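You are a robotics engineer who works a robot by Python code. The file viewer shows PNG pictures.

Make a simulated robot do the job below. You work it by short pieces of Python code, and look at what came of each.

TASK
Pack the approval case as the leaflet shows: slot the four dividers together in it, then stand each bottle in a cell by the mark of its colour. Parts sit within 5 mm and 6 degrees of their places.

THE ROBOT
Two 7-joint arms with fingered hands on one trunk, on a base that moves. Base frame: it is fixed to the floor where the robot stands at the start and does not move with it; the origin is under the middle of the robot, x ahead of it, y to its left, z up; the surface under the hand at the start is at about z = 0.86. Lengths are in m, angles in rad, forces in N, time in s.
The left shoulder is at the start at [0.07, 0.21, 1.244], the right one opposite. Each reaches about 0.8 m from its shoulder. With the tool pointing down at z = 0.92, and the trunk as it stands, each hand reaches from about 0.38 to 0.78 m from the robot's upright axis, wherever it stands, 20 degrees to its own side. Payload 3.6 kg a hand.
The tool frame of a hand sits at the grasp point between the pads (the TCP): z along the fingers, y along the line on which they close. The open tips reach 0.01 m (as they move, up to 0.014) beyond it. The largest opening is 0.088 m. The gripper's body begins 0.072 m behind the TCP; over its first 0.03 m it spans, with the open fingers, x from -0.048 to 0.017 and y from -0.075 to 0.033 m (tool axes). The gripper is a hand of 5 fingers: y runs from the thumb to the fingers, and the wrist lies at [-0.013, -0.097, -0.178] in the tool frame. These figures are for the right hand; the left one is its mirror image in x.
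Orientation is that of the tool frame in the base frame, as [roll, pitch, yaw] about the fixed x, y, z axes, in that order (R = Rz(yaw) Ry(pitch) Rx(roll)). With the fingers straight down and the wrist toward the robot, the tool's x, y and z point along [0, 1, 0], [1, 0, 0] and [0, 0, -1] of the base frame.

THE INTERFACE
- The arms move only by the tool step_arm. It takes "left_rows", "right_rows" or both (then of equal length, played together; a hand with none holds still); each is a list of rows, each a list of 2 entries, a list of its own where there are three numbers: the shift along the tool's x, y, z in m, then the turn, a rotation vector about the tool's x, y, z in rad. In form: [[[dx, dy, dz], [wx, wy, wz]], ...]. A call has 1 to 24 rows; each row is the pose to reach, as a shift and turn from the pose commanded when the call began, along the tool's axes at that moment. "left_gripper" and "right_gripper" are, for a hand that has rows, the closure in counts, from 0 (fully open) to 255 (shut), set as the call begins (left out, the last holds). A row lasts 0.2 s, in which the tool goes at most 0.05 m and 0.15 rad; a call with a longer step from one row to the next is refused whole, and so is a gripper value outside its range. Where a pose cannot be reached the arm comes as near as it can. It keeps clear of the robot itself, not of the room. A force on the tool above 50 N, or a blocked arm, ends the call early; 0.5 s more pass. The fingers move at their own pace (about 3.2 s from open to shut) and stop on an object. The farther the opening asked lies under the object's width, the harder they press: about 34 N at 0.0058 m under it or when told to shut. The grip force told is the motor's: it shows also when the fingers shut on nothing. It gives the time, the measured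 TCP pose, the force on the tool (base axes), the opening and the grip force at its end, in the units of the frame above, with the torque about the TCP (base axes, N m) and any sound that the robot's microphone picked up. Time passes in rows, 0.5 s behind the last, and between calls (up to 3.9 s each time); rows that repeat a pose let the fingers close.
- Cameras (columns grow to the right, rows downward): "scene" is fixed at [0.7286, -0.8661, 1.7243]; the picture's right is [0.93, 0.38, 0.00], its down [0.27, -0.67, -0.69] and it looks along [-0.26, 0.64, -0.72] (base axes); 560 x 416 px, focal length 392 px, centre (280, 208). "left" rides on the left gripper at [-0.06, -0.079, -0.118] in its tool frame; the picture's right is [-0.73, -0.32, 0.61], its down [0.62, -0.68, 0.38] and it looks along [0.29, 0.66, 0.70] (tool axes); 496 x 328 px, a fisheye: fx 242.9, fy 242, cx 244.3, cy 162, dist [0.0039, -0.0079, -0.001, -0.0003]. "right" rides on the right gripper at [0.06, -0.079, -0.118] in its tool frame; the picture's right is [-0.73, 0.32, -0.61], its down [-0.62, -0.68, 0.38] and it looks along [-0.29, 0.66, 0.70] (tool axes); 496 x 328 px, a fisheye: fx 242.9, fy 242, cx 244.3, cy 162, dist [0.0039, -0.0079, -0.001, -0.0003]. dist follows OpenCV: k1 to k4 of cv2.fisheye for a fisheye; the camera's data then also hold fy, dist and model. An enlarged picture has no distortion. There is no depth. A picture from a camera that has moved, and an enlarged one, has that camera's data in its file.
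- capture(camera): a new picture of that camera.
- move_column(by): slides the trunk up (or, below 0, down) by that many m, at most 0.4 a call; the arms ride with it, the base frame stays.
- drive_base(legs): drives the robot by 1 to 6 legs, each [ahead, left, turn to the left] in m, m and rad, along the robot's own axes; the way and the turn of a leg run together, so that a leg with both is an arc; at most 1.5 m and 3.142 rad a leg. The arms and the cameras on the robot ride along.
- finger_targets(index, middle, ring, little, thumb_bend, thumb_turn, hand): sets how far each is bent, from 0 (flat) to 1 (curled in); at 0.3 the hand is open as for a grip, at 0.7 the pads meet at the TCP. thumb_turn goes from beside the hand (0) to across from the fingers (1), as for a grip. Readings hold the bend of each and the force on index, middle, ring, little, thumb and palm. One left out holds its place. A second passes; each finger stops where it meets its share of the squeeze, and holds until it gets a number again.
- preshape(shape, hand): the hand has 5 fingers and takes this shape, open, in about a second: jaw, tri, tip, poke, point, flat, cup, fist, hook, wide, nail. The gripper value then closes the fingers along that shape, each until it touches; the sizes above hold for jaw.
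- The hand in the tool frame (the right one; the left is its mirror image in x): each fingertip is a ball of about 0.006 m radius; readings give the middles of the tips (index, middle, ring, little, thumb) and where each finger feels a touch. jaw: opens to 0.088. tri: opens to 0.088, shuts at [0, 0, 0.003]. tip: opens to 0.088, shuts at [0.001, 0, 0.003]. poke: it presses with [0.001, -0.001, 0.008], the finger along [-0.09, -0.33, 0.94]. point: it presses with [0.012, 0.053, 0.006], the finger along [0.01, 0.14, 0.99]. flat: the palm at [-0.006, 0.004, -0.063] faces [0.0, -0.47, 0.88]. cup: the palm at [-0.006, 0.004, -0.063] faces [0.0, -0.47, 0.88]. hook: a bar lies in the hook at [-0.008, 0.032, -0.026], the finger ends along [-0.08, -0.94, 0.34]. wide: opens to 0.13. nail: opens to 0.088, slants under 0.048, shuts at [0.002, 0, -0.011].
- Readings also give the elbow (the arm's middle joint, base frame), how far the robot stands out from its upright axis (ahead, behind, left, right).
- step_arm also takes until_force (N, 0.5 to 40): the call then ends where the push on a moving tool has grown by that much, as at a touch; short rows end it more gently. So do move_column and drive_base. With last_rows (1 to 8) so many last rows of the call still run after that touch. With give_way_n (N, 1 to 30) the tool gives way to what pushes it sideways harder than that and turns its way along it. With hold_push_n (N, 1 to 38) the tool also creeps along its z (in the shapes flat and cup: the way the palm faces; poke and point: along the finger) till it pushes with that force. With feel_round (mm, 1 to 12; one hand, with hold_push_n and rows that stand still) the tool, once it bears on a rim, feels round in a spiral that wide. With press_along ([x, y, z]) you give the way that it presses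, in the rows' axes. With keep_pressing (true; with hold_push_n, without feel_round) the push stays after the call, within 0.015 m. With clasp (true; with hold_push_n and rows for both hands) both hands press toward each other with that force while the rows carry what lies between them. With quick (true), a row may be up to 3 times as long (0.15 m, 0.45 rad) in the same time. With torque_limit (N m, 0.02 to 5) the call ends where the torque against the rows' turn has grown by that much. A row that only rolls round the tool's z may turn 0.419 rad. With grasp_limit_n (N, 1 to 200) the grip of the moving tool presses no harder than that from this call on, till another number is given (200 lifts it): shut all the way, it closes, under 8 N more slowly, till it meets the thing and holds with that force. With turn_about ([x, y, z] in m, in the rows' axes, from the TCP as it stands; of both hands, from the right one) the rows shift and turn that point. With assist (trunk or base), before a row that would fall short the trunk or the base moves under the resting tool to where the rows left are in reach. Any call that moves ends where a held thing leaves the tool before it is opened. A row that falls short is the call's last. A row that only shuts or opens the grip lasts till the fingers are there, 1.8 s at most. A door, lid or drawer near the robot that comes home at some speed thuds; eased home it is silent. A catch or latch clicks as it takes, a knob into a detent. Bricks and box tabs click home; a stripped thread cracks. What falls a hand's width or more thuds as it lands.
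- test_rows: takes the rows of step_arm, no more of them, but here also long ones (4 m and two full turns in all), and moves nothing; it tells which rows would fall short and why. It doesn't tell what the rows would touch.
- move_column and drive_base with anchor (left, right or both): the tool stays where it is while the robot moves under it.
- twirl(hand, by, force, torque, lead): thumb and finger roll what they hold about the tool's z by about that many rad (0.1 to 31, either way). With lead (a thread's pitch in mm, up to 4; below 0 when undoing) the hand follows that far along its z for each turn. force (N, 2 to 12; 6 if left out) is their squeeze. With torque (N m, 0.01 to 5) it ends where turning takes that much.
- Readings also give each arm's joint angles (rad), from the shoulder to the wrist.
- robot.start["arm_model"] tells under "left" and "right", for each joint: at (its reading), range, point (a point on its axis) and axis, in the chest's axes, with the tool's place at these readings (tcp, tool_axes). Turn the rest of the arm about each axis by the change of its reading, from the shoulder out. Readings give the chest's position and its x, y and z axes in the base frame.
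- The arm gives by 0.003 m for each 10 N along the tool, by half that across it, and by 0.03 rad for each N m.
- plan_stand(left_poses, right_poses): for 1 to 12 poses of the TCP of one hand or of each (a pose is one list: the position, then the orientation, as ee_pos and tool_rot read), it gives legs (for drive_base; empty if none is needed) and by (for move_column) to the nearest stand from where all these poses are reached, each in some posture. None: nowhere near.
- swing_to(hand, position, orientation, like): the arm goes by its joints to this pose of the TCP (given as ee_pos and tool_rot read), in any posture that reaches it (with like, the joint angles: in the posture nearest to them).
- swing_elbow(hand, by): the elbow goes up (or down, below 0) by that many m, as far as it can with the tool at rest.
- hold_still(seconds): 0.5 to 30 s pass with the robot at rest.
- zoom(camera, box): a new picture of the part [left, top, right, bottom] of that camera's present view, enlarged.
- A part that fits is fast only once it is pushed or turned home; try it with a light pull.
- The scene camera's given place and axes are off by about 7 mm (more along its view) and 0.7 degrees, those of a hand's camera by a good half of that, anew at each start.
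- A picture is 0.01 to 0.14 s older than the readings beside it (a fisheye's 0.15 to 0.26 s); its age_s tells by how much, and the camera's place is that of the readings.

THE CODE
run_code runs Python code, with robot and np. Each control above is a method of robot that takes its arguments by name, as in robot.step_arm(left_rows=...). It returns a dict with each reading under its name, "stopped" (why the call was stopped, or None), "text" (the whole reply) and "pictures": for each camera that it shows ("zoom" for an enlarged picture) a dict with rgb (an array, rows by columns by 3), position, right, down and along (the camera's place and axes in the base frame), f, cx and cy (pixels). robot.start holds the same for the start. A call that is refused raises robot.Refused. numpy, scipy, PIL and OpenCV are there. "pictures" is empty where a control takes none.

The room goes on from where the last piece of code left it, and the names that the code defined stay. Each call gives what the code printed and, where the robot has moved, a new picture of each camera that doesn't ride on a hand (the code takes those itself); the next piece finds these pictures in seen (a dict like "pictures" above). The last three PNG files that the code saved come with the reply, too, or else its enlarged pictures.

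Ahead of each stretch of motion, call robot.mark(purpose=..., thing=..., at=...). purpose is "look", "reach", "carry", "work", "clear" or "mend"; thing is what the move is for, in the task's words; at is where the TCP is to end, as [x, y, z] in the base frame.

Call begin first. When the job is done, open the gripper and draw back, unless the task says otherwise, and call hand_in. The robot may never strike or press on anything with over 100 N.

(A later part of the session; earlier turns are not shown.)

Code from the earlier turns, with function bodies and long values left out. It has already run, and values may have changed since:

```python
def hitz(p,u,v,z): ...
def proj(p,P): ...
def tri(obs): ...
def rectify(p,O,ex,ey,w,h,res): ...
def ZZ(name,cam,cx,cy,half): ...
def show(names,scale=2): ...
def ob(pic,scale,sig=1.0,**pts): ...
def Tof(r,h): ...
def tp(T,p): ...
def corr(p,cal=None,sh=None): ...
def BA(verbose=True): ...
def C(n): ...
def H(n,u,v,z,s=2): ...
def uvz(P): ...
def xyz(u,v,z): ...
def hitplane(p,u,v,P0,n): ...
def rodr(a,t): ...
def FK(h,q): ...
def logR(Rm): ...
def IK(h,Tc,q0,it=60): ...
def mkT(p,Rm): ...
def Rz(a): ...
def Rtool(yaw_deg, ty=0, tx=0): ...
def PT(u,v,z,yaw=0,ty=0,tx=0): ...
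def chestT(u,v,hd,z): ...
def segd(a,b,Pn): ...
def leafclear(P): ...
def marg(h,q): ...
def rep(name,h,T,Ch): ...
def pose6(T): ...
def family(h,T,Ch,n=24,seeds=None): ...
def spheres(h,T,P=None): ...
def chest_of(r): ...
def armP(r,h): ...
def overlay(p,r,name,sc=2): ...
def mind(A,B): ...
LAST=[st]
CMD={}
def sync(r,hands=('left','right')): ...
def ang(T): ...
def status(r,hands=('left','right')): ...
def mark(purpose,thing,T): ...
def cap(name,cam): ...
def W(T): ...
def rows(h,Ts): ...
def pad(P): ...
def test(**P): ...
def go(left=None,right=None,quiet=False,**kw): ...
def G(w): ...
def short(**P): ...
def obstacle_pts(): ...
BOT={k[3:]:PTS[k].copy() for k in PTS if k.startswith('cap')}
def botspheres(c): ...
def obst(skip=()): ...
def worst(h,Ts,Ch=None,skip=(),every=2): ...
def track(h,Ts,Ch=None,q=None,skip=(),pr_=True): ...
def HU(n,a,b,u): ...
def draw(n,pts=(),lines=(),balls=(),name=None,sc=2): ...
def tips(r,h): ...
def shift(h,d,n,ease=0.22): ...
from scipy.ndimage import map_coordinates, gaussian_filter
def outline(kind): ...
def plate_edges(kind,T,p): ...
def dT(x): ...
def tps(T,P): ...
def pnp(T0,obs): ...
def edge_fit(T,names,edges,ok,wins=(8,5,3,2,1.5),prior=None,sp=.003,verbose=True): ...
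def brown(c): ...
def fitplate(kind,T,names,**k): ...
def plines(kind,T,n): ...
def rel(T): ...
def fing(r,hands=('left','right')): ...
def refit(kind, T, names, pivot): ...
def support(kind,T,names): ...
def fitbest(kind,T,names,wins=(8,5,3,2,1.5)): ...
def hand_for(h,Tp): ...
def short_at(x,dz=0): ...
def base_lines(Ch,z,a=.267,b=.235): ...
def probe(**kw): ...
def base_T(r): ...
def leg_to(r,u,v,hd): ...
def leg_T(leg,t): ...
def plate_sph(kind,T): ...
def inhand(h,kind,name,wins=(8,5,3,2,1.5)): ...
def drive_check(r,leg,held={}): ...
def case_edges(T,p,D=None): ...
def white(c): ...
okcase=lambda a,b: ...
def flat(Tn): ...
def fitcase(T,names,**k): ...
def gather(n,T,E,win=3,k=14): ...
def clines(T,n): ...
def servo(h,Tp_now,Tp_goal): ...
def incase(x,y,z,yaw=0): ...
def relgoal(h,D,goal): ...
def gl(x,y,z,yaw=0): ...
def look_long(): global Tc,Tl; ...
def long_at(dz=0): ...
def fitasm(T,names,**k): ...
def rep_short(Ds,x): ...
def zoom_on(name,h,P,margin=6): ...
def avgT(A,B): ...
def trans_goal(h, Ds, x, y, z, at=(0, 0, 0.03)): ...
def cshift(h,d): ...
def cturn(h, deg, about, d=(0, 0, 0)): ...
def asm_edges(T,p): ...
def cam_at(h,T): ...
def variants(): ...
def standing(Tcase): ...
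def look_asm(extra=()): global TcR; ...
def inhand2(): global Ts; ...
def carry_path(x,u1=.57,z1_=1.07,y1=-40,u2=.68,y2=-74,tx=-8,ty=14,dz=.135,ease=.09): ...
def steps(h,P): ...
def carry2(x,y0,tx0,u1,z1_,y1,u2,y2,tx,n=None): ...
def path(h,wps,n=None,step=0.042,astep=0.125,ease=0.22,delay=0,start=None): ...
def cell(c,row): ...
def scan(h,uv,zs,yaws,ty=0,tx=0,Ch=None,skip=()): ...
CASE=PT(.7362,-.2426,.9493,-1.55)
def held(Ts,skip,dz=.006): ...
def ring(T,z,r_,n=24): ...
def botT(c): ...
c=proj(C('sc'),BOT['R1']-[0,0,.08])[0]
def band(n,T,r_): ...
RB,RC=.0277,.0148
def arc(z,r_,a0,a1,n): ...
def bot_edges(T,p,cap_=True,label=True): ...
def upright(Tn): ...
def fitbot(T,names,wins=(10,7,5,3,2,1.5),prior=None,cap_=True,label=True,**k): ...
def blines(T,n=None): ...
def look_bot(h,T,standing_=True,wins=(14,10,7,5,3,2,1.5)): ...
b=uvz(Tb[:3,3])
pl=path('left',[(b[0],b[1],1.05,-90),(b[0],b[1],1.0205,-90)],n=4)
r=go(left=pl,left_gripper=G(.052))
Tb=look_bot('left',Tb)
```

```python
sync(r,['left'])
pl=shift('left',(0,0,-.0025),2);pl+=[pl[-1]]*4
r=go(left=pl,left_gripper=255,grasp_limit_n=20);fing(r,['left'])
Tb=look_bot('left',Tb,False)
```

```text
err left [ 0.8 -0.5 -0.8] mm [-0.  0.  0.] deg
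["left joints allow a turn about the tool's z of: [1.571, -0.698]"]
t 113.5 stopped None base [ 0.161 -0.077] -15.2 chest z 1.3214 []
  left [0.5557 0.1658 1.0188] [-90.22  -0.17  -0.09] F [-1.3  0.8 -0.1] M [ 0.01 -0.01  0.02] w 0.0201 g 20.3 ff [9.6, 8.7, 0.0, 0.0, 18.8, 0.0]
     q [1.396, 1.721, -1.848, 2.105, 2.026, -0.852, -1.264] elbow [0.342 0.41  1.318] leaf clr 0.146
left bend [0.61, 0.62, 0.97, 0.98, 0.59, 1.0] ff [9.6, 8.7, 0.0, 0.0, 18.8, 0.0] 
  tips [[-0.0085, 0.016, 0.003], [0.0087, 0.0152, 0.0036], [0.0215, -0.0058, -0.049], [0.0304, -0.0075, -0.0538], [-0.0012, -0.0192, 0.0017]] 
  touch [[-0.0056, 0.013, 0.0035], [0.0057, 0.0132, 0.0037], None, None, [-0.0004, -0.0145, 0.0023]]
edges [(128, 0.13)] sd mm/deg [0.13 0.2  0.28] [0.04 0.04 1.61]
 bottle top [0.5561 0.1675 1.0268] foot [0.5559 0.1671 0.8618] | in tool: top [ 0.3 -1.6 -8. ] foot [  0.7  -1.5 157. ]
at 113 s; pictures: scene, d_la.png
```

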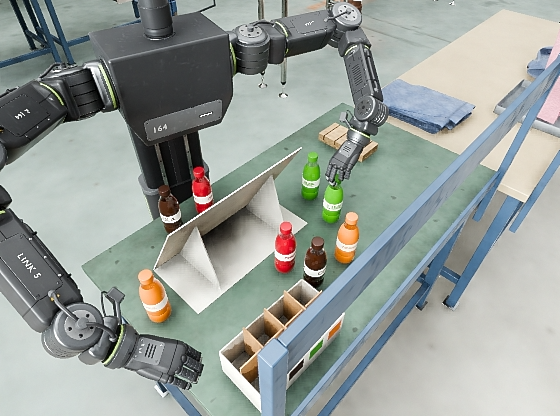

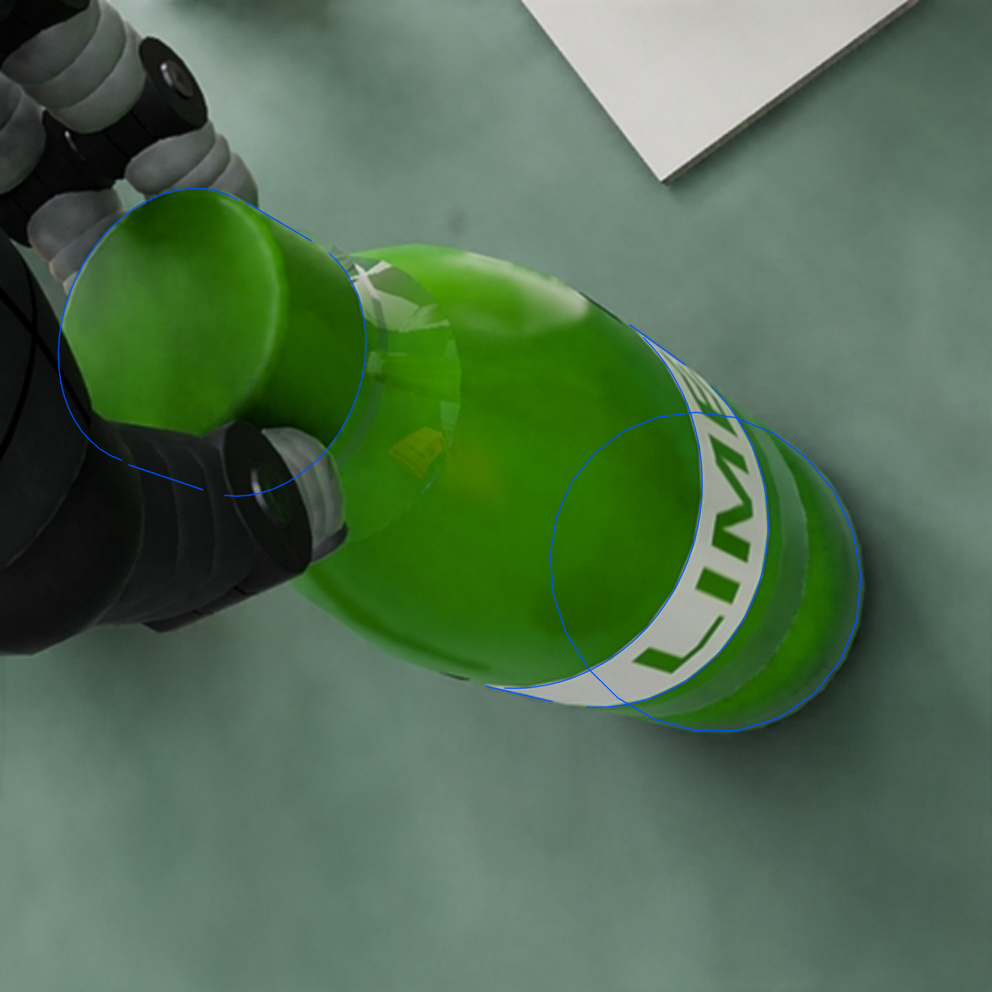

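```python
sync(r,['left']);GB={}
GB['left']=np.linalg.inv(CMD['left'])@Tb
c=cell('G',1);mark('carry','green bottle',PT(c[0],c[1],1.022))
r=go(left=shift('left',(0,0,.03),3));fing(r,['left'])
Tb=look_bot('left',Tof(r,'left')@GB['left'],False)
```

```text
err left [0.2 1.2 0.8] mm [-0.   -0.11  0.  ] deg
["left joints allow a turn about the tool's z of: [0.873, -1.047]"]
t 114.7 stopped None base [ 0.161 -0.077] -15.2 chest z 1.3215 []
  left [0.5559 0.1671 1.0496] [-90.22  -0.06  -0.09] F [-0.8  0.9 -2.4] M [-0.03 -0.03  0.02] w 0.0185 g 20.0 ff [11.2, 10.4, 0.0, 0.0, 19.4, 0.1]
     q [1.426, 1.759, -1.77, 2.143, 2.033, -0.937, -1.206] elbow [0.333 0.409 1.32 ] leaf clr 0.159
left bend [0.61, 0.62, 1.0, 1.0, 0.58, 1.0] ff [11.2, 10.4, 0.0, 0.0, 19.4, 0.1] 
  tips [[-0.0071, 0.0152, 0.0043], [0.0064, 0.0148, 0.0036], [0.021, -0.0047, -0.0544], [0.0305, -0.0046, -0.0586], [0.0002, -0.02, 0.0035]] 
  touch [[-0.0057, 0.0123, 0.0031], [0.0053, 0.0124, 0.0019], None, None, [0.0007, -0.0159, 0.003]]
edges [(129, 0.14)] sd mm/deg [0.06 0.23 0.28] [0.05 0.03 1.62]
 bottle top [0.5567 0.1681 1.057 ] foot [0.5581 0.1689 0.892 ] | in tool: top [ 0.8 -1.  -7.4] foot [  2.3  -2.1 157.6]
at 115 s; pictures: scene, d_la.png
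```

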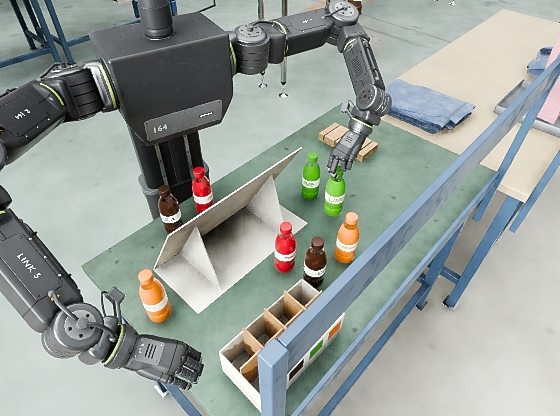

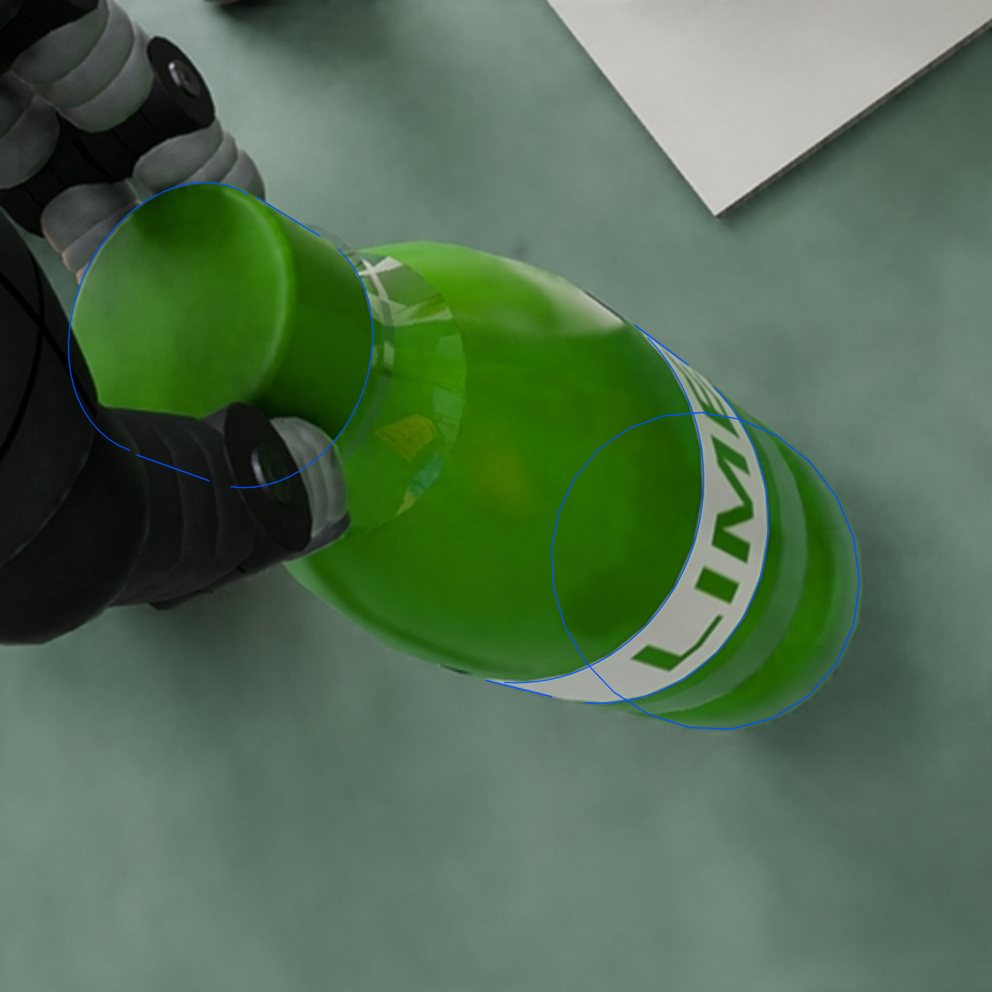

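```python
GB['left']=np.linalg.inv(Tof(r,'left'))@Tb;sync(r,['left'])
pl=path('left',[(b[0]+.002,b[1]-.002,1.10,-90),(b[0]+.014,b[1]-.02,1.178,-85),(b[0]+.05,b[1]-.08,1.212,-77),(c[0]-.04,c[1]+.075,1.212,-55),(c[0]-.002,c[1]+.002,1.155,-50)],n=20)
o,q=track('left',pl,skip=('G1',),pr_=False);print(steps('left',pl),o.min(0),o[:,2].max(),held(pl,('G1',)).min(),short(left=pl))
r=go(left=pl);sync(r,['left']);fing(r,['left'])
def incase_bot(Tc,Tb_,tag):
    D=np.linalg.inv(Tc)@Tb_;print(' ',tag,'top',(D[:3,3]*1000).round(1),'foot',(tp(D,(0,0,.165))*1000).round(1));return D
def look_place(h,obs=None,xr=(-.13,.13)):
    global Tb
    s=h[0];Tb=look_bot(h,Tof(LAST[0],h)@GB[h],False);GB[h]=np.linalg.inv(Tof(LAST[0],h))@Tb
    zoom_on(s+'b',h,tps(CASE,[(x,y,z) for x in xr for y in (-.067,.067) for z in (-.025,.03)]))
    Tc=fitasm(CASE,[s+'b'],wins=(8,6,4,3,2));print('  case',W(Tc));D=incase_bot(Tc,Tb,'own cam')
    draw(s+'b',lines=blines(Tb,s+'b')+[tps(Tc,e) for e in asm_edges(Tc,C(s+'b'))]);D2=None
    if obs:
        s=obs[0];cap(s+'aw',obs);zoom_on(s+'c',obs,tps(CASE,[(x,y,z) for x in (-.13,.13) for y in (-.067,.067) for z in (-.025,.06)]))
        Tc2=fitcase(CASE,[s+'c'],wins=(10,6,4,3,2));print('  case',W(Tc2))
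        zoom_on(s+'b',obs,np.concatenate(blines(Tc2@D)+[ring(Tc2@D,.19,.04)]),4)
        T2=fitbot(Tc2@D,[s+'b'],(14,10,7,5,3,2,1.5));D2=incase_bot(Tc2,T2,'other cam')
        draw(s+'b',lines=blines(T2,s+'b')+[tps(Tc2,e) for e in asm_edges(Tc2,C(s+'b'))])
    return D,D2
D1,D2=look_place('left','right')
```

```text
(np.float64(0.03664717927487026), np.float64(0.06378334570886562)) [0.0366 0.0899 0.     0.1933] 3.877998472101101e-05 0.016 (20, ['every row is in reach'])
  err left [ 0.7  1.4 -1.1] mm [ 0.09  0.3  -0.06] deg
["left joints allow a turn about the tool's z of: [1.047, -1.745]"]
t 120.0 stopped None base [ 0.161 -0.077] -15.2 chest z 1.3209 []
  left [ 0.7673 -0.2086  1.1539] [-50.06  -0.17   0.26] F [-0.5 -0.1 -2.7] M [0.   0.02 0.01] w 0.0184 g 20.3 ff [11.0, 10.3, 0.0, 0.0, 19.2, 0.0]
     q [1.606, 0.459, -1.58, 1.433, 1.346, -0.984, 0.436] elbow [0.589 0.141 1.328] leaf clr 0.143
left bend [0.61, 0.62, 1.0, 1.0, 0.58, 1.0] ff [11.0, 10.3, 0.0, 0.0, 19.2, 0.0] 
  tips [[-0.0068, 0.0149, 0.0033], [0.0064, 0.0148, 0.0036], [0.0214, -0.0051, -0.0544], [0.0305, -0.0046, -0.0586], [0.0002, -0.02, 0.0035]] 
  touch [[-0.006, 0.0123, 0.0032], [0.0051, 0.0112, 0.0026], None, None, [0.0006, -0.0153, 0.0027]]
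edges [(131, 0.15)] sd mm/deg [0.03 0.24 0.28] [0.05 0.02 2.14]
 bottle top [ 0.7675 -0.2085  1.1615] foot [ 0.7671 -0.2062  0.9965] | in tool: top [ 0.2  0.  -7.6] foot [  1.9  -1.2 157.4]
edges [(573, 0.23)] sd mm/deg [0.05 0.07 0.18] [0.1  0.08 0.03]
  case [ 0.7386 -0.2423  0.9459 -1.3302  0.8527 -0.5719]
  own cam top [  37.7   30.3 -214.8] foot [ 37.5  28.2 -49.8]
edges [(174, 0.06)] sd mm/deg [0.2  0.05 0.12] [0.05 0.03 0.03]
  case [ 0.7366 -0.2424  0.9509 -1.5843  0.0381 -0.0639]
edges [(94, 0.06)] sd mm/deg [0.59 0.08 0.17] [ 0.06  0.17 11.46]
  other cam top [  37.4   31.1 -209.6] foot [ 38.8  29.9 -44.6]
at 120 s; pictures: scene, d_la.png, d_lb.png, d_rb.png
```

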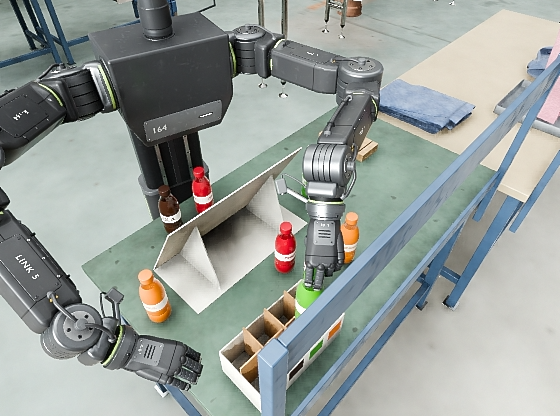

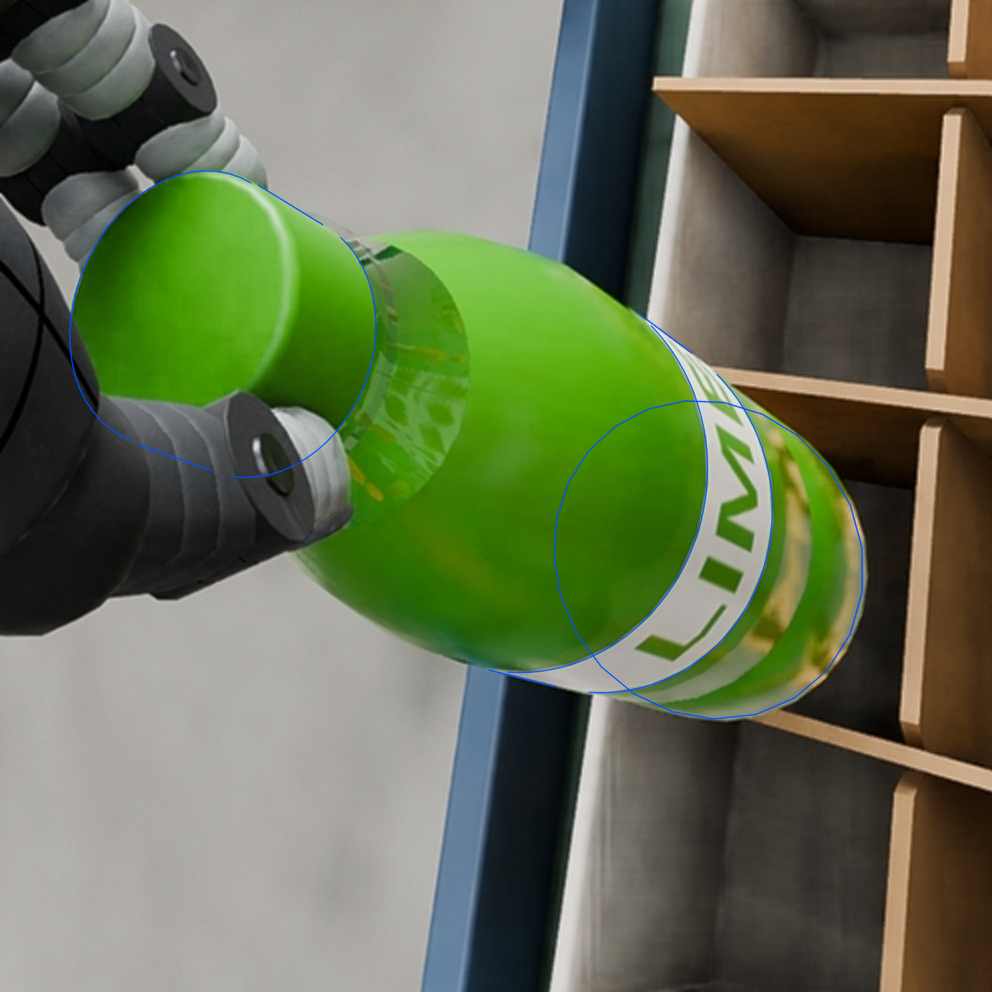

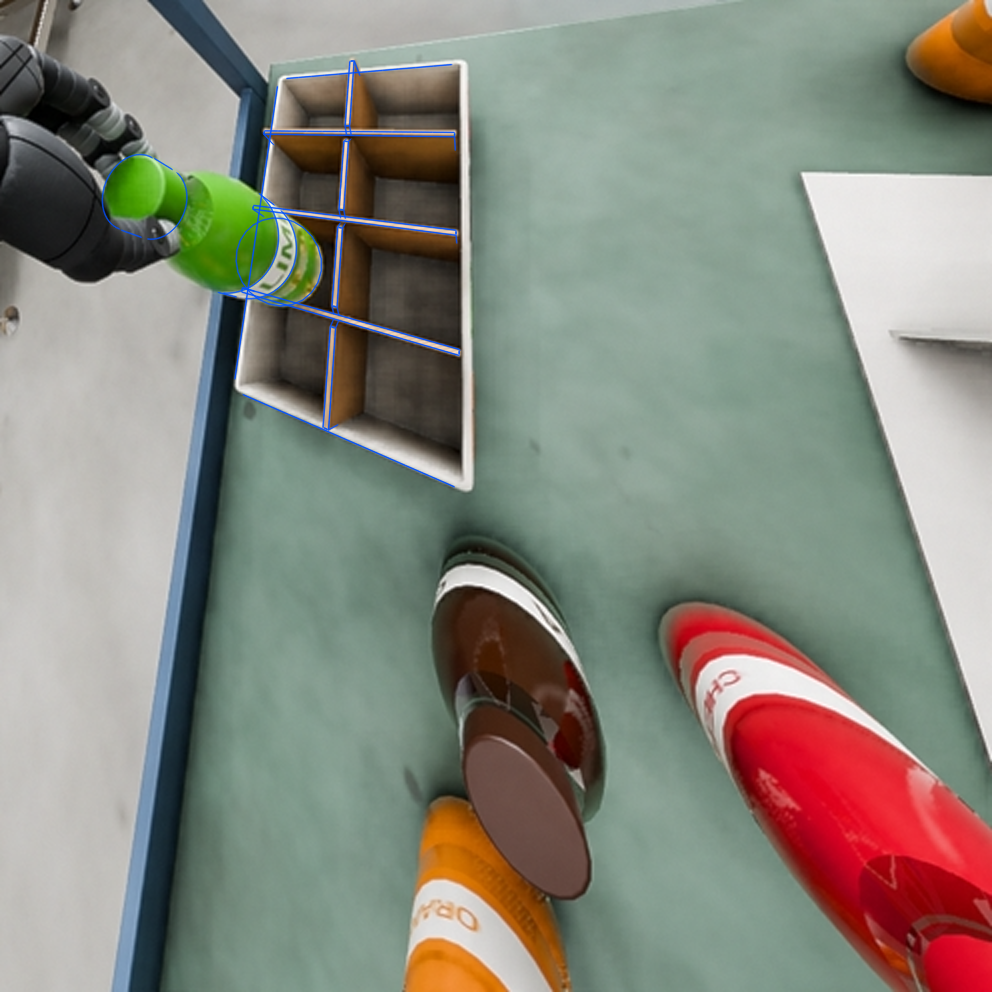

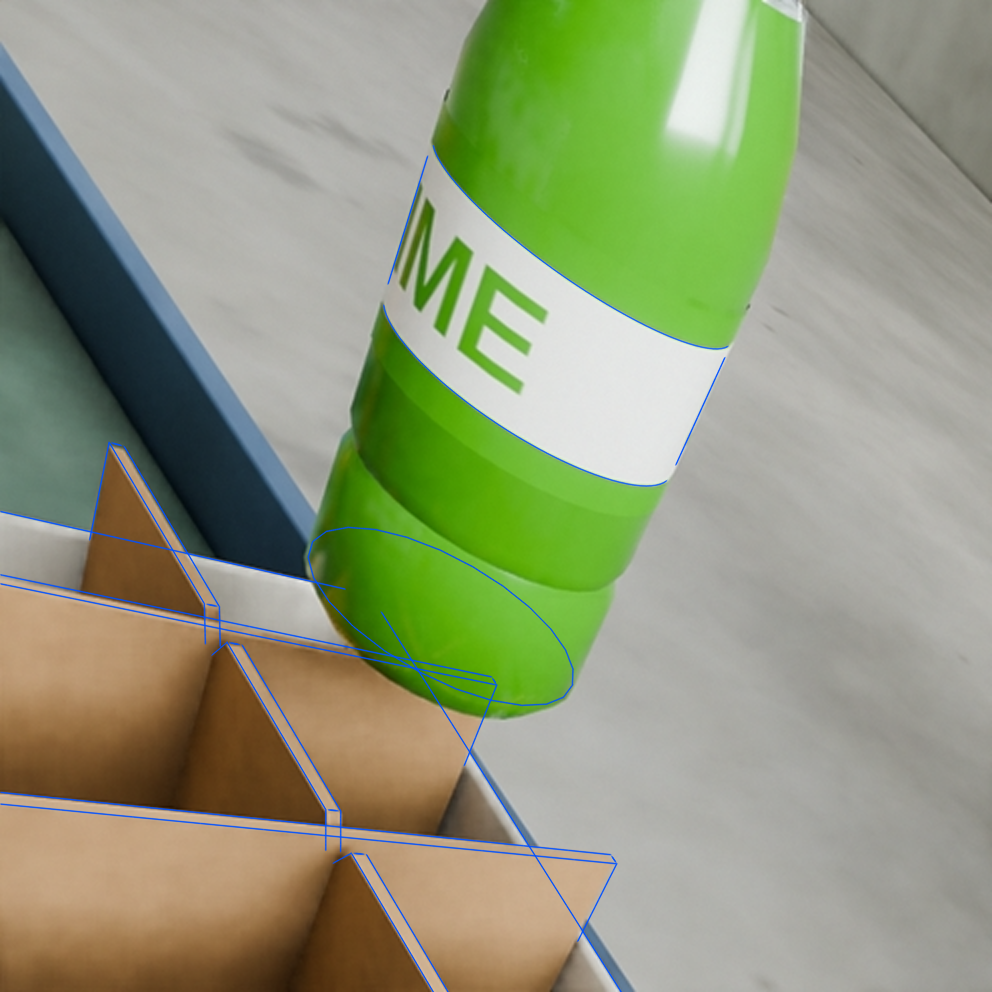

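```python
def foot(D): return tp(D,(0,0,.165))
f=(foot(D1)+foot(D2))/2;tg=np.array([.030,.032])
pl=[cshift('left',np.r_[(tg-f[:2])*k,z-f[2]]) for k,z in ((.55,-.043),(.9,-.037),(.9,-.031))]
r=go(left=pl);sync(r,['left'])
D1,D2=look_place('left','right',xr=(-.1,.07))
```

```text
err left [ 2.3 -0.5 -1.9] mm [ 0.17  0.07 -0.  ] deg
["left joints allow a turn about the tool's z of: [1.047, -1.745]"]
t 121.0 stopped None base [ 0.161 -0.077] -15.2 chest z 1.3207 []
  left [ 0.772  -0.2165  1.1358] [-50.06  -0.11   0.44] F [-0.5  0.1 -2.9] M [-0.    0.01 -0.02] w 0.0184 g 19.7 ff [11.1, 10.3, 0.0, 0.0, 19.2, 0.0]
     q [1.59, 0.429, -1.613, 1.395, 1.339, -0.942, 0.436] elbow [0.587 0.129 1.324] leaf clr 0.139
edges [(135, 0.17)] sd mm/deg [0.04 0.23 0.28] [0.05 0.03 2.4 ]
 bottle top [ 0.7704 -0.2164  1.1442] foot [ 0.7705 -0.2137  0.9792] | in tool: top [-1.1 -1.2 -8.4] foot [  1.   -1.9 156.6]
edges [(657, 0.23)] sd mm/deg [0.02 0.01 0.05] [0.04 0.03 0.01]
  case [ 0.7372 -0.2435  0.9474 -1.5895 -0.2571 -0.0485]
  own cam top [  27.2   32.5 -196.9] foot [ 30.6  32.4 -32. ]
edges [(162, 0.05)] sd mm/deg [0.2  0.05 0.12] [0.05 0.03 0.03]
  case [ 0.7367 -0.2425  0.9512 -1.6149  0.0444 -0.0714]
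edges [(102, 0.07)] sd mm/deg [0.29 0.09 0.08] [ 0.06  0.13 11.46]
  other cam top [  31.3   35.1 -193.3] foot [ 32.8  34.2 -28.3]
at 121 s; pictures: scene, d_la.png, d_lb.png, d_rb.png
```

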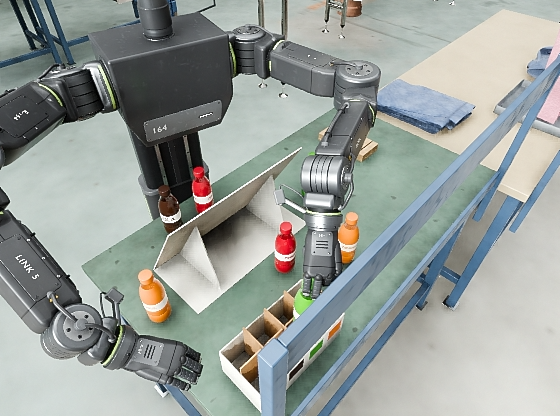

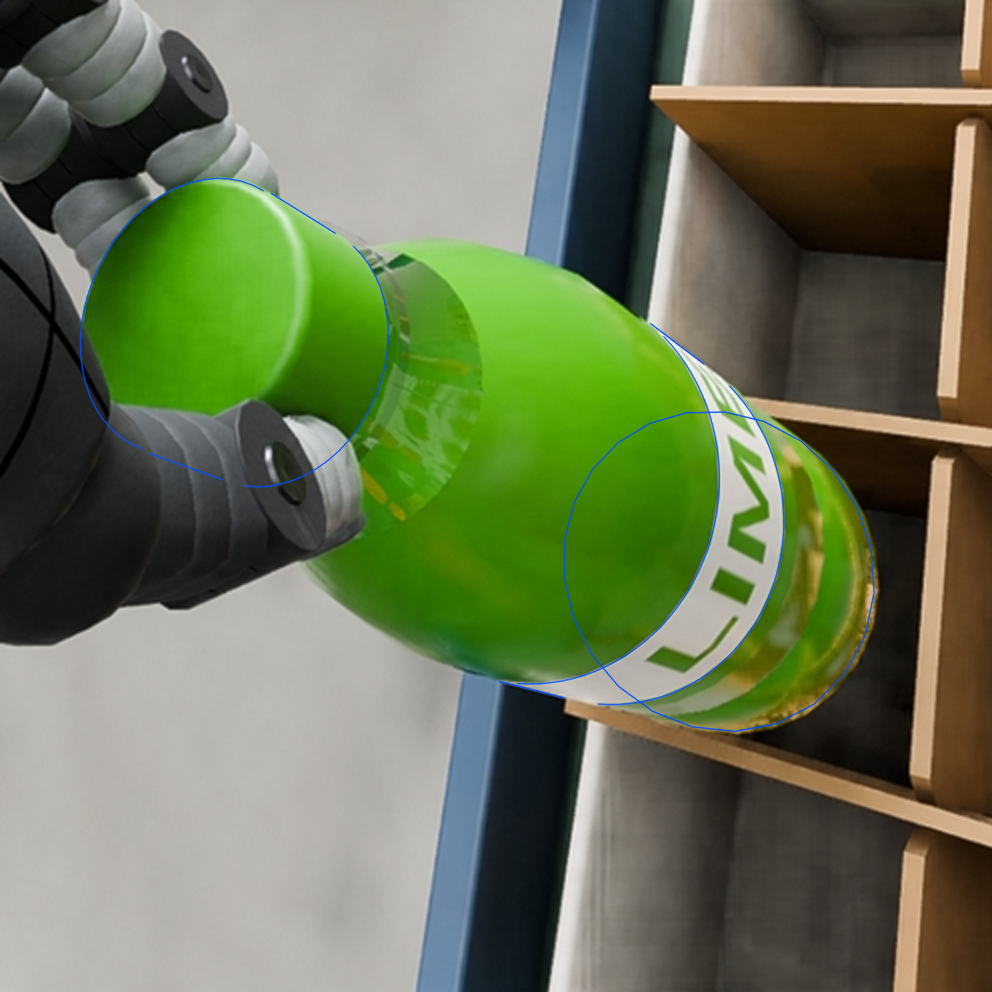

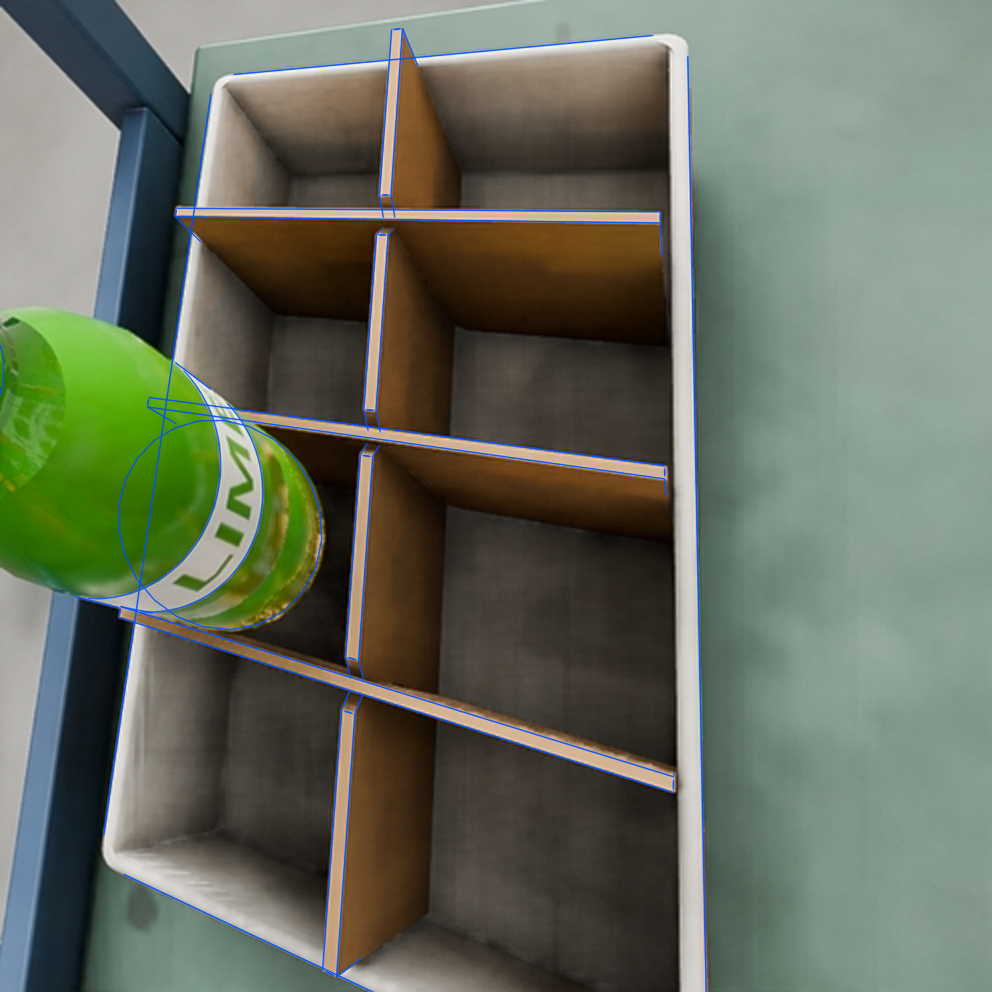

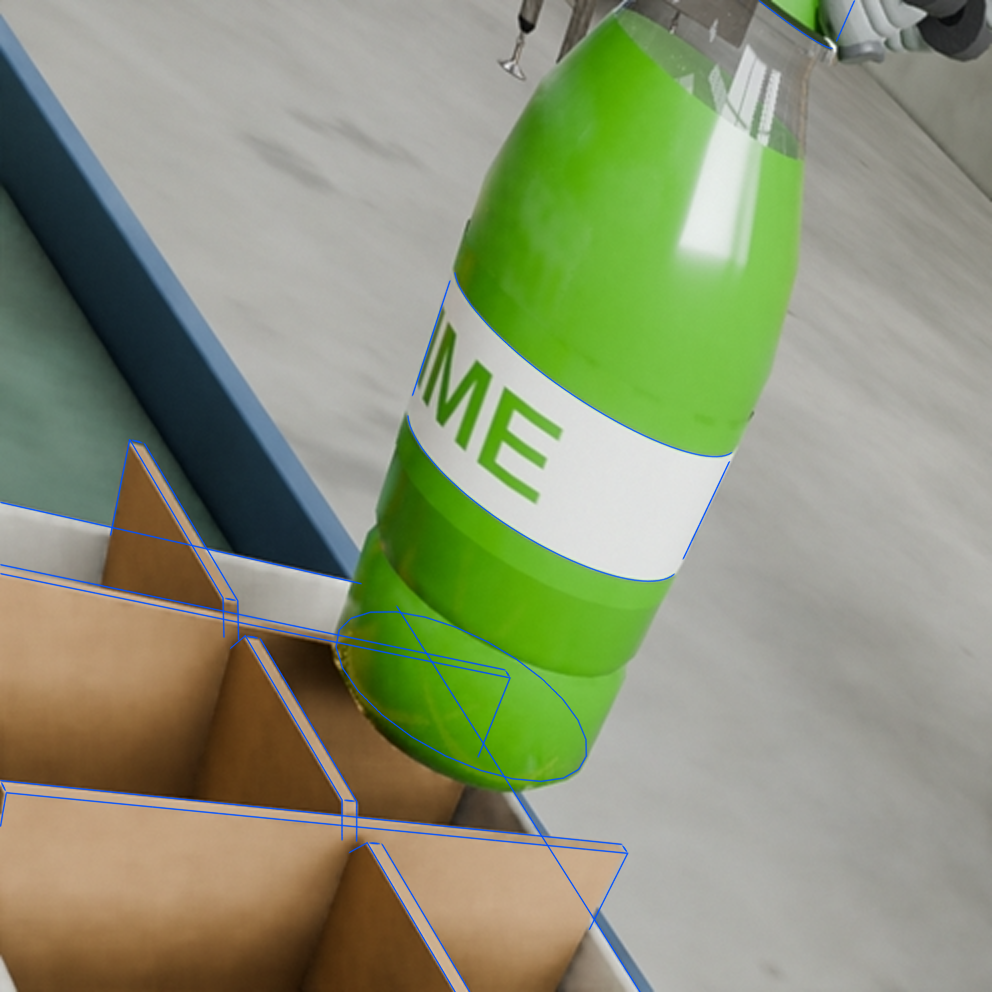

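```python
f=np.array([.0308,.0337,-.0295])
pl=[cshift('left',np.r_[(tg-f[:2])*k,z-f[2]]) for k,z in ((.5,-.022),(1,-.012),(1,0),(1,.015),(1,.03),(1,.045),(1,.06),(1,.072),(1,.080),(1,.084),(1,.087),(1,.089))]
r=go(left=pl,until_force=2.5);sync(r,['left']);fing(r,['left'])
D1,D2=look_place('left','right',xr=(-.1,.07))
```

```text
err left [-1.5  0.2  6.2] mm [0. 0. 0.] deg
["left joints allow a turn about the tool's z of: [1.047, -1.745]", "stopped in row 12 (left hand): the force on the tool changed by as much as was asked; the commanded pose now lies on the row's line, as far along as the tool got"]
t 126.7 stopped stopped in row 12 (left hand): the force on the tool changed by as much as was asked; the commanded pose now lies on the row's line, as far along as the tool got base [ 0.161 -0.077] -15.2 chest z 1.3203 []
  left [ 0.7687 -0.217   1.0235] [-50.06  -0.11   0.44] F [-0.4  0.1 -2.2] M [-0.02 -0.02  0.01] w 0.0188 g 19.7 ff [11.1, 10.3, 0.1, 0.0, 19.3, 0.0]
     q [1.398, 0.394, -1.681, 1.323, 1.169, -0.766, 0.482] elbow [0.585 0.121 1.269] leaf clr 0.098
left bend [0.62, 0.62, 1.0, 1.0, 0.58, 1.0] ff [11.1, 10.3, 0.1, 0.0, 19.3, 0.0] 
  tips [[-0.0068, 0.0149, 0.0033], [0.0064, 0.0148, 0.0036], [0.0214, -0.0051, -0.0544], [0.0305, -0.0046, -0.0586], [-0.0002, -0.0203, 0.0031]] 
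  touch [[-0.0057, 0.0122, 0.0031], [0.0048, 0.0119, 0.0029], None, None, [0.0001, -0.0157, 0.0027]]
edges [(23, 0.41)] sd mm/deg [0.11 0.17 0.26] [ 0.52  0.87 10.93]
 bottle top [ 0.7585 -0.214   1.0397] foot [ 0.7629 -0.2099  0.8748] | in tool: top [ -5.9  -9.1 -16.1] foot [  0.4  -8.  148.7]
edges [(552, 0.23)] sd mm/deg [0.02 0.03 0.05] [0.04 0.02 0.01]
  case [ 0.7372 -0.2431  0.949  -1.6529 -0.0608  0.0229]
  own cam top [ 29.6  20.4 -90.8] foot [34.  24.8 74.1]
edges [(162, 0.05)] sd mm/deg [0.2  0.05 0.12] [0.05 0.03 0.03]
  case [ 0.7371 -0.2428  0.9506 -1.5819  0.0706 -0.0289]
edges [(34, 0.46)] sd mm/deg [0.71 0.22 0.21] [ 0.17  0.38 10.91]
  other cam top [ 54.9  33.3 -75.6] foot [40.1 11.4 87.2]
at 127 s; pictures: scene, d_la.png, d_lb.png, d_rb.png
```

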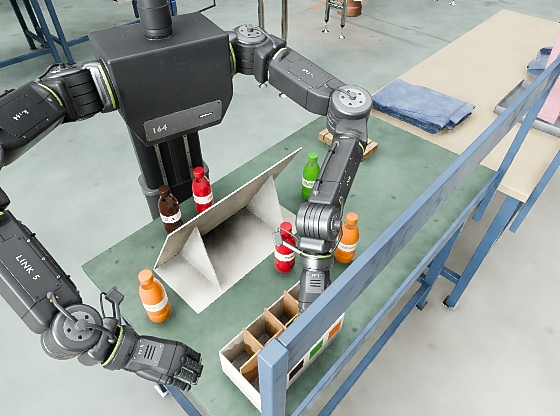

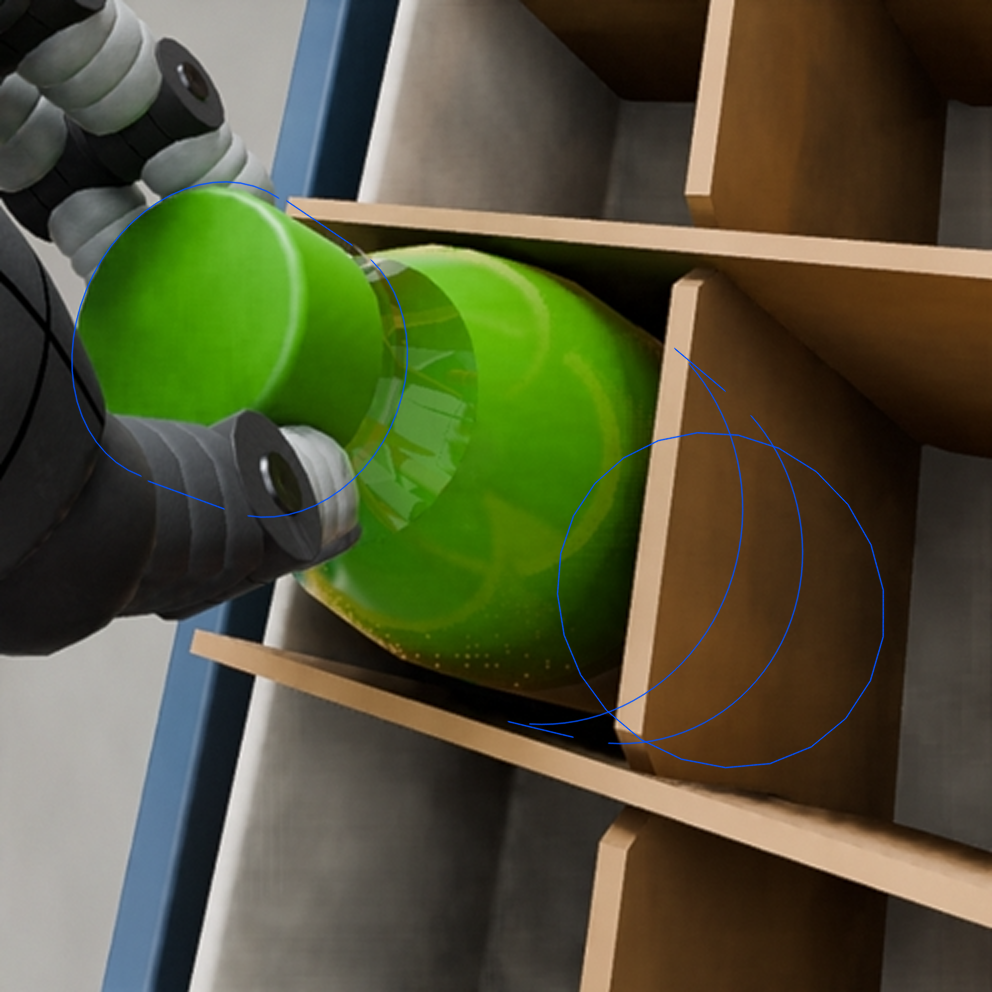

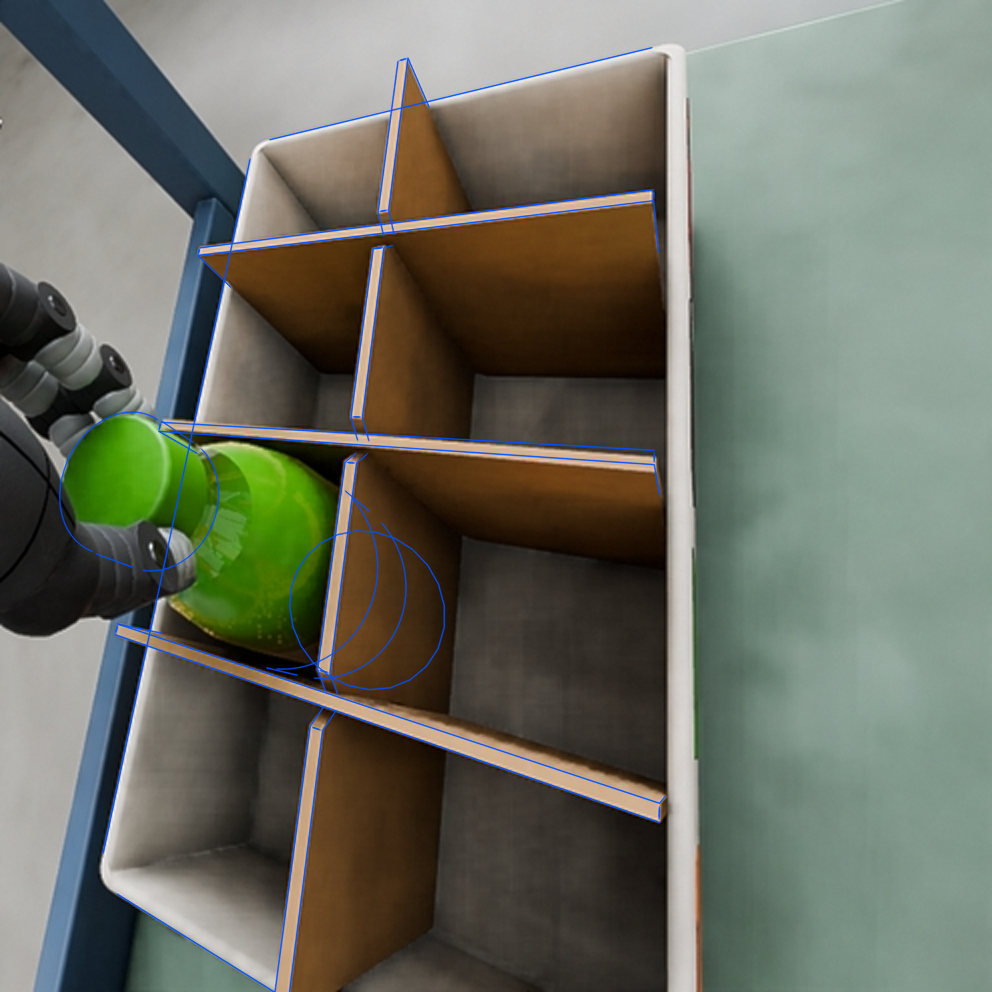

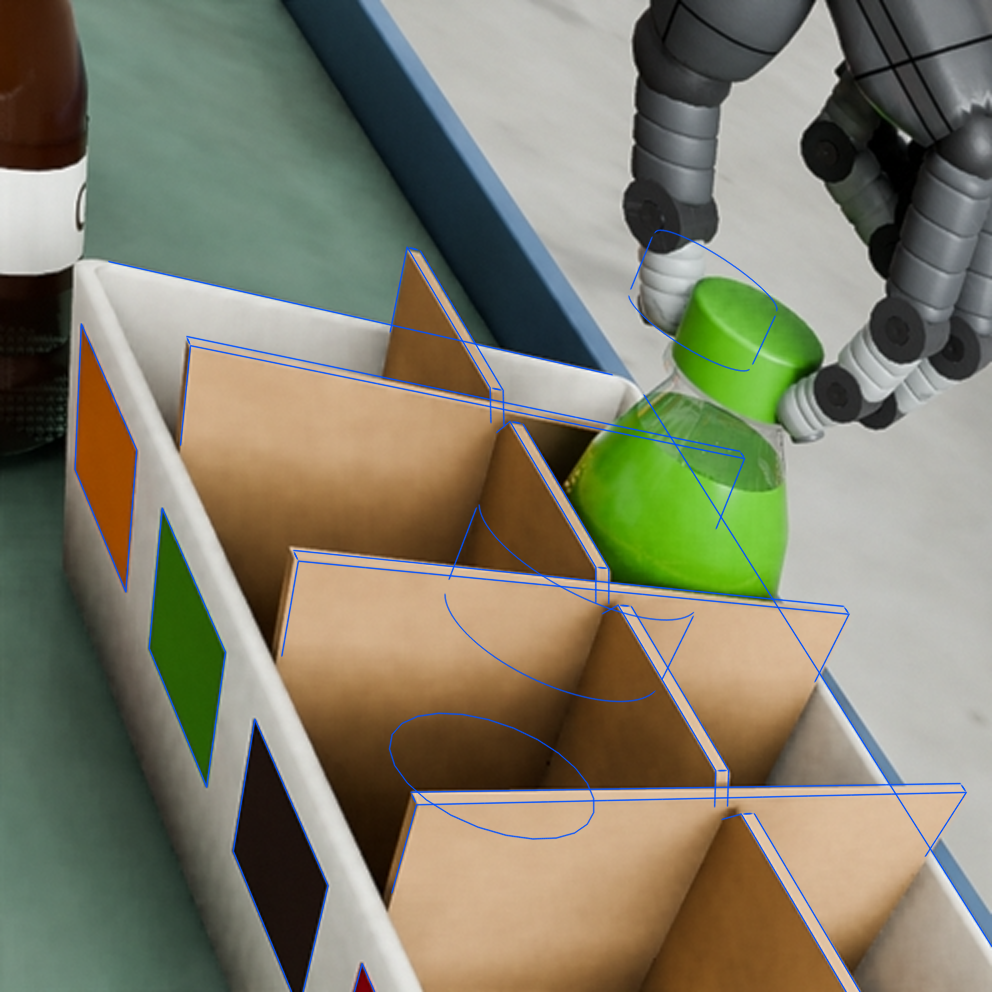

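```python
def placed(k,h):
    BOT[k]=np.r_[CMD[h][:2,3],1.030]
placed('G1','left')
w=W(CMD['left']);b=uvz(BOT['G2'])
for yw in (-105,-115,-125):
    pl=path('left',[(w[0],w[1],1.05,-50),(w[0]-.02,w[1]+.035,1.095,-53),(.60,.09,1.11,-82),(.52,.185,1.10,yw+10),(b[0],b[1],1.06,yw)])
    o,q=track('left',pl,skip=('G1','G2'),pr_=False);print(yw,len(pl),steps('left',pl),o.min(0),o[:,2].max(),q.round(2))
    p2=path('left',[(b[0],b[1],1.019,yw)],start=pl[-1]);o,q=track('left',p2,q=q,skip=('G2',),pr_=False);print(o.min(0),q.round(2))
    c=cell('G',-1)
    p3=path('left',[(b[0],b[1],1.045,yw),(b[0]+.04,b[1]-.003,1.11,yw+8),(.57,.13,1.195,-84),(.615,.03,1.212,-70),(c[0]-.025,c[1]+.065,1.21,-54),(c[0],c[1],1.15,-50)],start=p2[-1])
    o,q=track('left',p3,q=q,skip=('G2',),pr_=False);print(len(p3),o.min(0),o[:,2].max(),q.round(2),held(p3,('G2',)))
```

```text
-105 19 (np.float64(0.041541131489018834), np.float64(0.08914876033431662)) [0.0483 0.0834 0.     0.1489] 6.385139716702936e-05 [ 1.42  2.09 -1.8   2.36  2.04 -1.15 -1.53]
[0.0509 0.1456 0.     0.1742] [ 1.39  2.03 -1.94  2.31  1.98 -1.02 -1.59]
20 [0.0498 0.13   0.     0.1549] 7.437930251663048e-05 [ 1.53  0.51 -1.49  1.71  1.17 -1.1   0.66] [0.078 0.076 0.073 0.072 0.072 0.063 0.056 0.062 0.06  0.048 0.05  0.032
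 0.017 0.025 0.051 0.062 0.036 0.022 0.017 0.016]
-115 20 (np.float64(0.04020526459341333), np.float64(0.11966199891143602)) [0.045  0.0834 0.     0.1474] 0.00019480754658512768 [ 1.41  2.03 -1.79  2.34  2.05 -1.23 -1.64]
[0.046  0.1389 0.     0.1963] [ 1.38  1.96 -1.92  2.29  1.98 -1.11 -1.69]
20 [0.0451 0.1314 0.     0.0979] 7.150047057928928e-05 [ 1.54  0.52 -1.51  1.71  1.17 -1.09  0.66] [0.078 0.076 0.073 0.072 0.072 0.063 0.056 0.062 0.06  0.048 0.05  0.032
 0.017 0.025 0.051 0.062 0.036 0.022 0.017 0.016]
-125 21 (np.float64(0.041705999290285345), np.float64(0.12412717050332227)) [0.0409 0.0834 0.     0.0559] 0.00018982397157623468 [ 1.41  1.97 -1.77  2.33  2.04 -1.32 -1.73]
[0.0424 0.1311 0.     0.1595] [ 1.37  1.9  -1.89  2.27  1.98 -1.19 -1.79]
22 [0.0422 0.1327 0.     0.0144] 5.484779562384371e-05 [ 1.55  0.52 -1.52  1.71  1.18 -1.08  0.66] [0.079 0.076 0.073 0.073 0.073 0.068 0.061 0.057 0.059 0.067 0.055 0.048
 0.051 0.025 0.017 0.031 0.059 0.055 0.033 0.021 0.017 0.016]
at 127 s; pictures: none, as the robot has not moved
```

```python
yw=-105
pl=path('left',[(w[0],w[1],1.05,-50),(w[0]-.02,w[1]+.035,1.095,-53),(.60,.09,1.11,-82),(.52,.185,1.10,yw+10),(b[0]+.002,b[1],1.06,yw)])
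print(short(left=pl))
mark('clear','green bottle',PT(w[0],w[1],1.06))
r=go(left=[CMD['left']]*2,left_gripper=G(.052));print(r['left_width'])
if max(r['left_finger forces'])<1:
    mark('reach','second green bottle',PT(b[0],b[1],1.019))
    r=go(left=pl);sync(r,['left'])
    Tb=look_bot('left',botT(BOT['G2']))
    cap('raw','right');zoom_on('rc','right',tps(CASE,[(x,y,z) for x in (-.13,.13) for y in (-.067,.067) for z in (-.06,.06)]))
    Tc2=fitcase(CASE,['rc'],wins=(10,6,4,3,2));T2=fitbot(Tc2@gl(.03,.032,-.08),['rc'],label=False,prior=lambda Tn:np.r_[upright(Tn),(tp(np.linalg.inv(Tc2),Tn[:3,3])[2]+.080)/.0005]);incase_bot(Tc2,T2,'placed');draw('rc',lines=blines(T2,'rc'))
```

```text
(19, ['every row is in reach'])
  err left [-2.1 -0.9  0.2] mm [-0.04 -0.04 -0.06] deg
["left joints allow a turn about the tool's z of: [1.047, -1.745]"]
t 128.3 stopped None base [ 0.161 -0.077] -15.2 chest z 1.3228 []
  left [ 0.7666 -0.218   1.0237] [-50.11  -0.11   0.38] F [-1.1  0.8 -0.2] M [-0.01 -0.02  0.03] w 0.0526 g 0.1 ff [0.0, 0.0, 0.0, 0.1, 0.0, 0.1]
     q [1.396, 0.393, -1.681, 1.323, 1.168, -0.766, 0.483] elbow [0.586 0.121 1.268] leaf clr 0.100
0.0526
  err left [ 0.1 -1.4 -2.6] mm [-0.15 -0.43  0.28] deg
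["left joints allow a turn about the tool's z of: [0.698, -0.698]"]
t 133.4 stopped None base [ 0.161 -0.077] -15.2 chest z 1.3219 []
  left [0.446  0.1987 1.0574] [-104.72    0.46   -0.03] F [-0.1  0.2  0.6] M [-0.01  0.04  0.  ] w 0.0526 g 0.0 ff [0.0, 0.0, 0.0, 0.0, 0.0, 0.0]
     q [1.395, 2.086, -1.805, 2.363, 2.037, -1.115, -1.541] elbow [0.233 0.411 1.336] leaf clr 0.166
edges [(152, 0.18)] sd mm/deg [0.25 0.02 0.4 ] [0.02 0.04 1.25]
 bottle top [0.443  0.1995 1.0293] foot [0.4432 0.1984 0.8643] | in tool: top [-3.3 -0.  28.1] foot [ -4.2   0.8 193.1]
edges [(165, 0.04)] sd mm/deg [0.23 0.06 0.14] [0.05 0.03 0.03]
edges [(60, 0.12)] sd mm/deg [0.72 0.42 0.37] [ 0.12  0.13 11.46]
  placed top [ 29.1  29.3 -80.6] foot [29.4 29.1 84.4]
at 133 s; pictures: scene, d_la.png, d_rc.png
```

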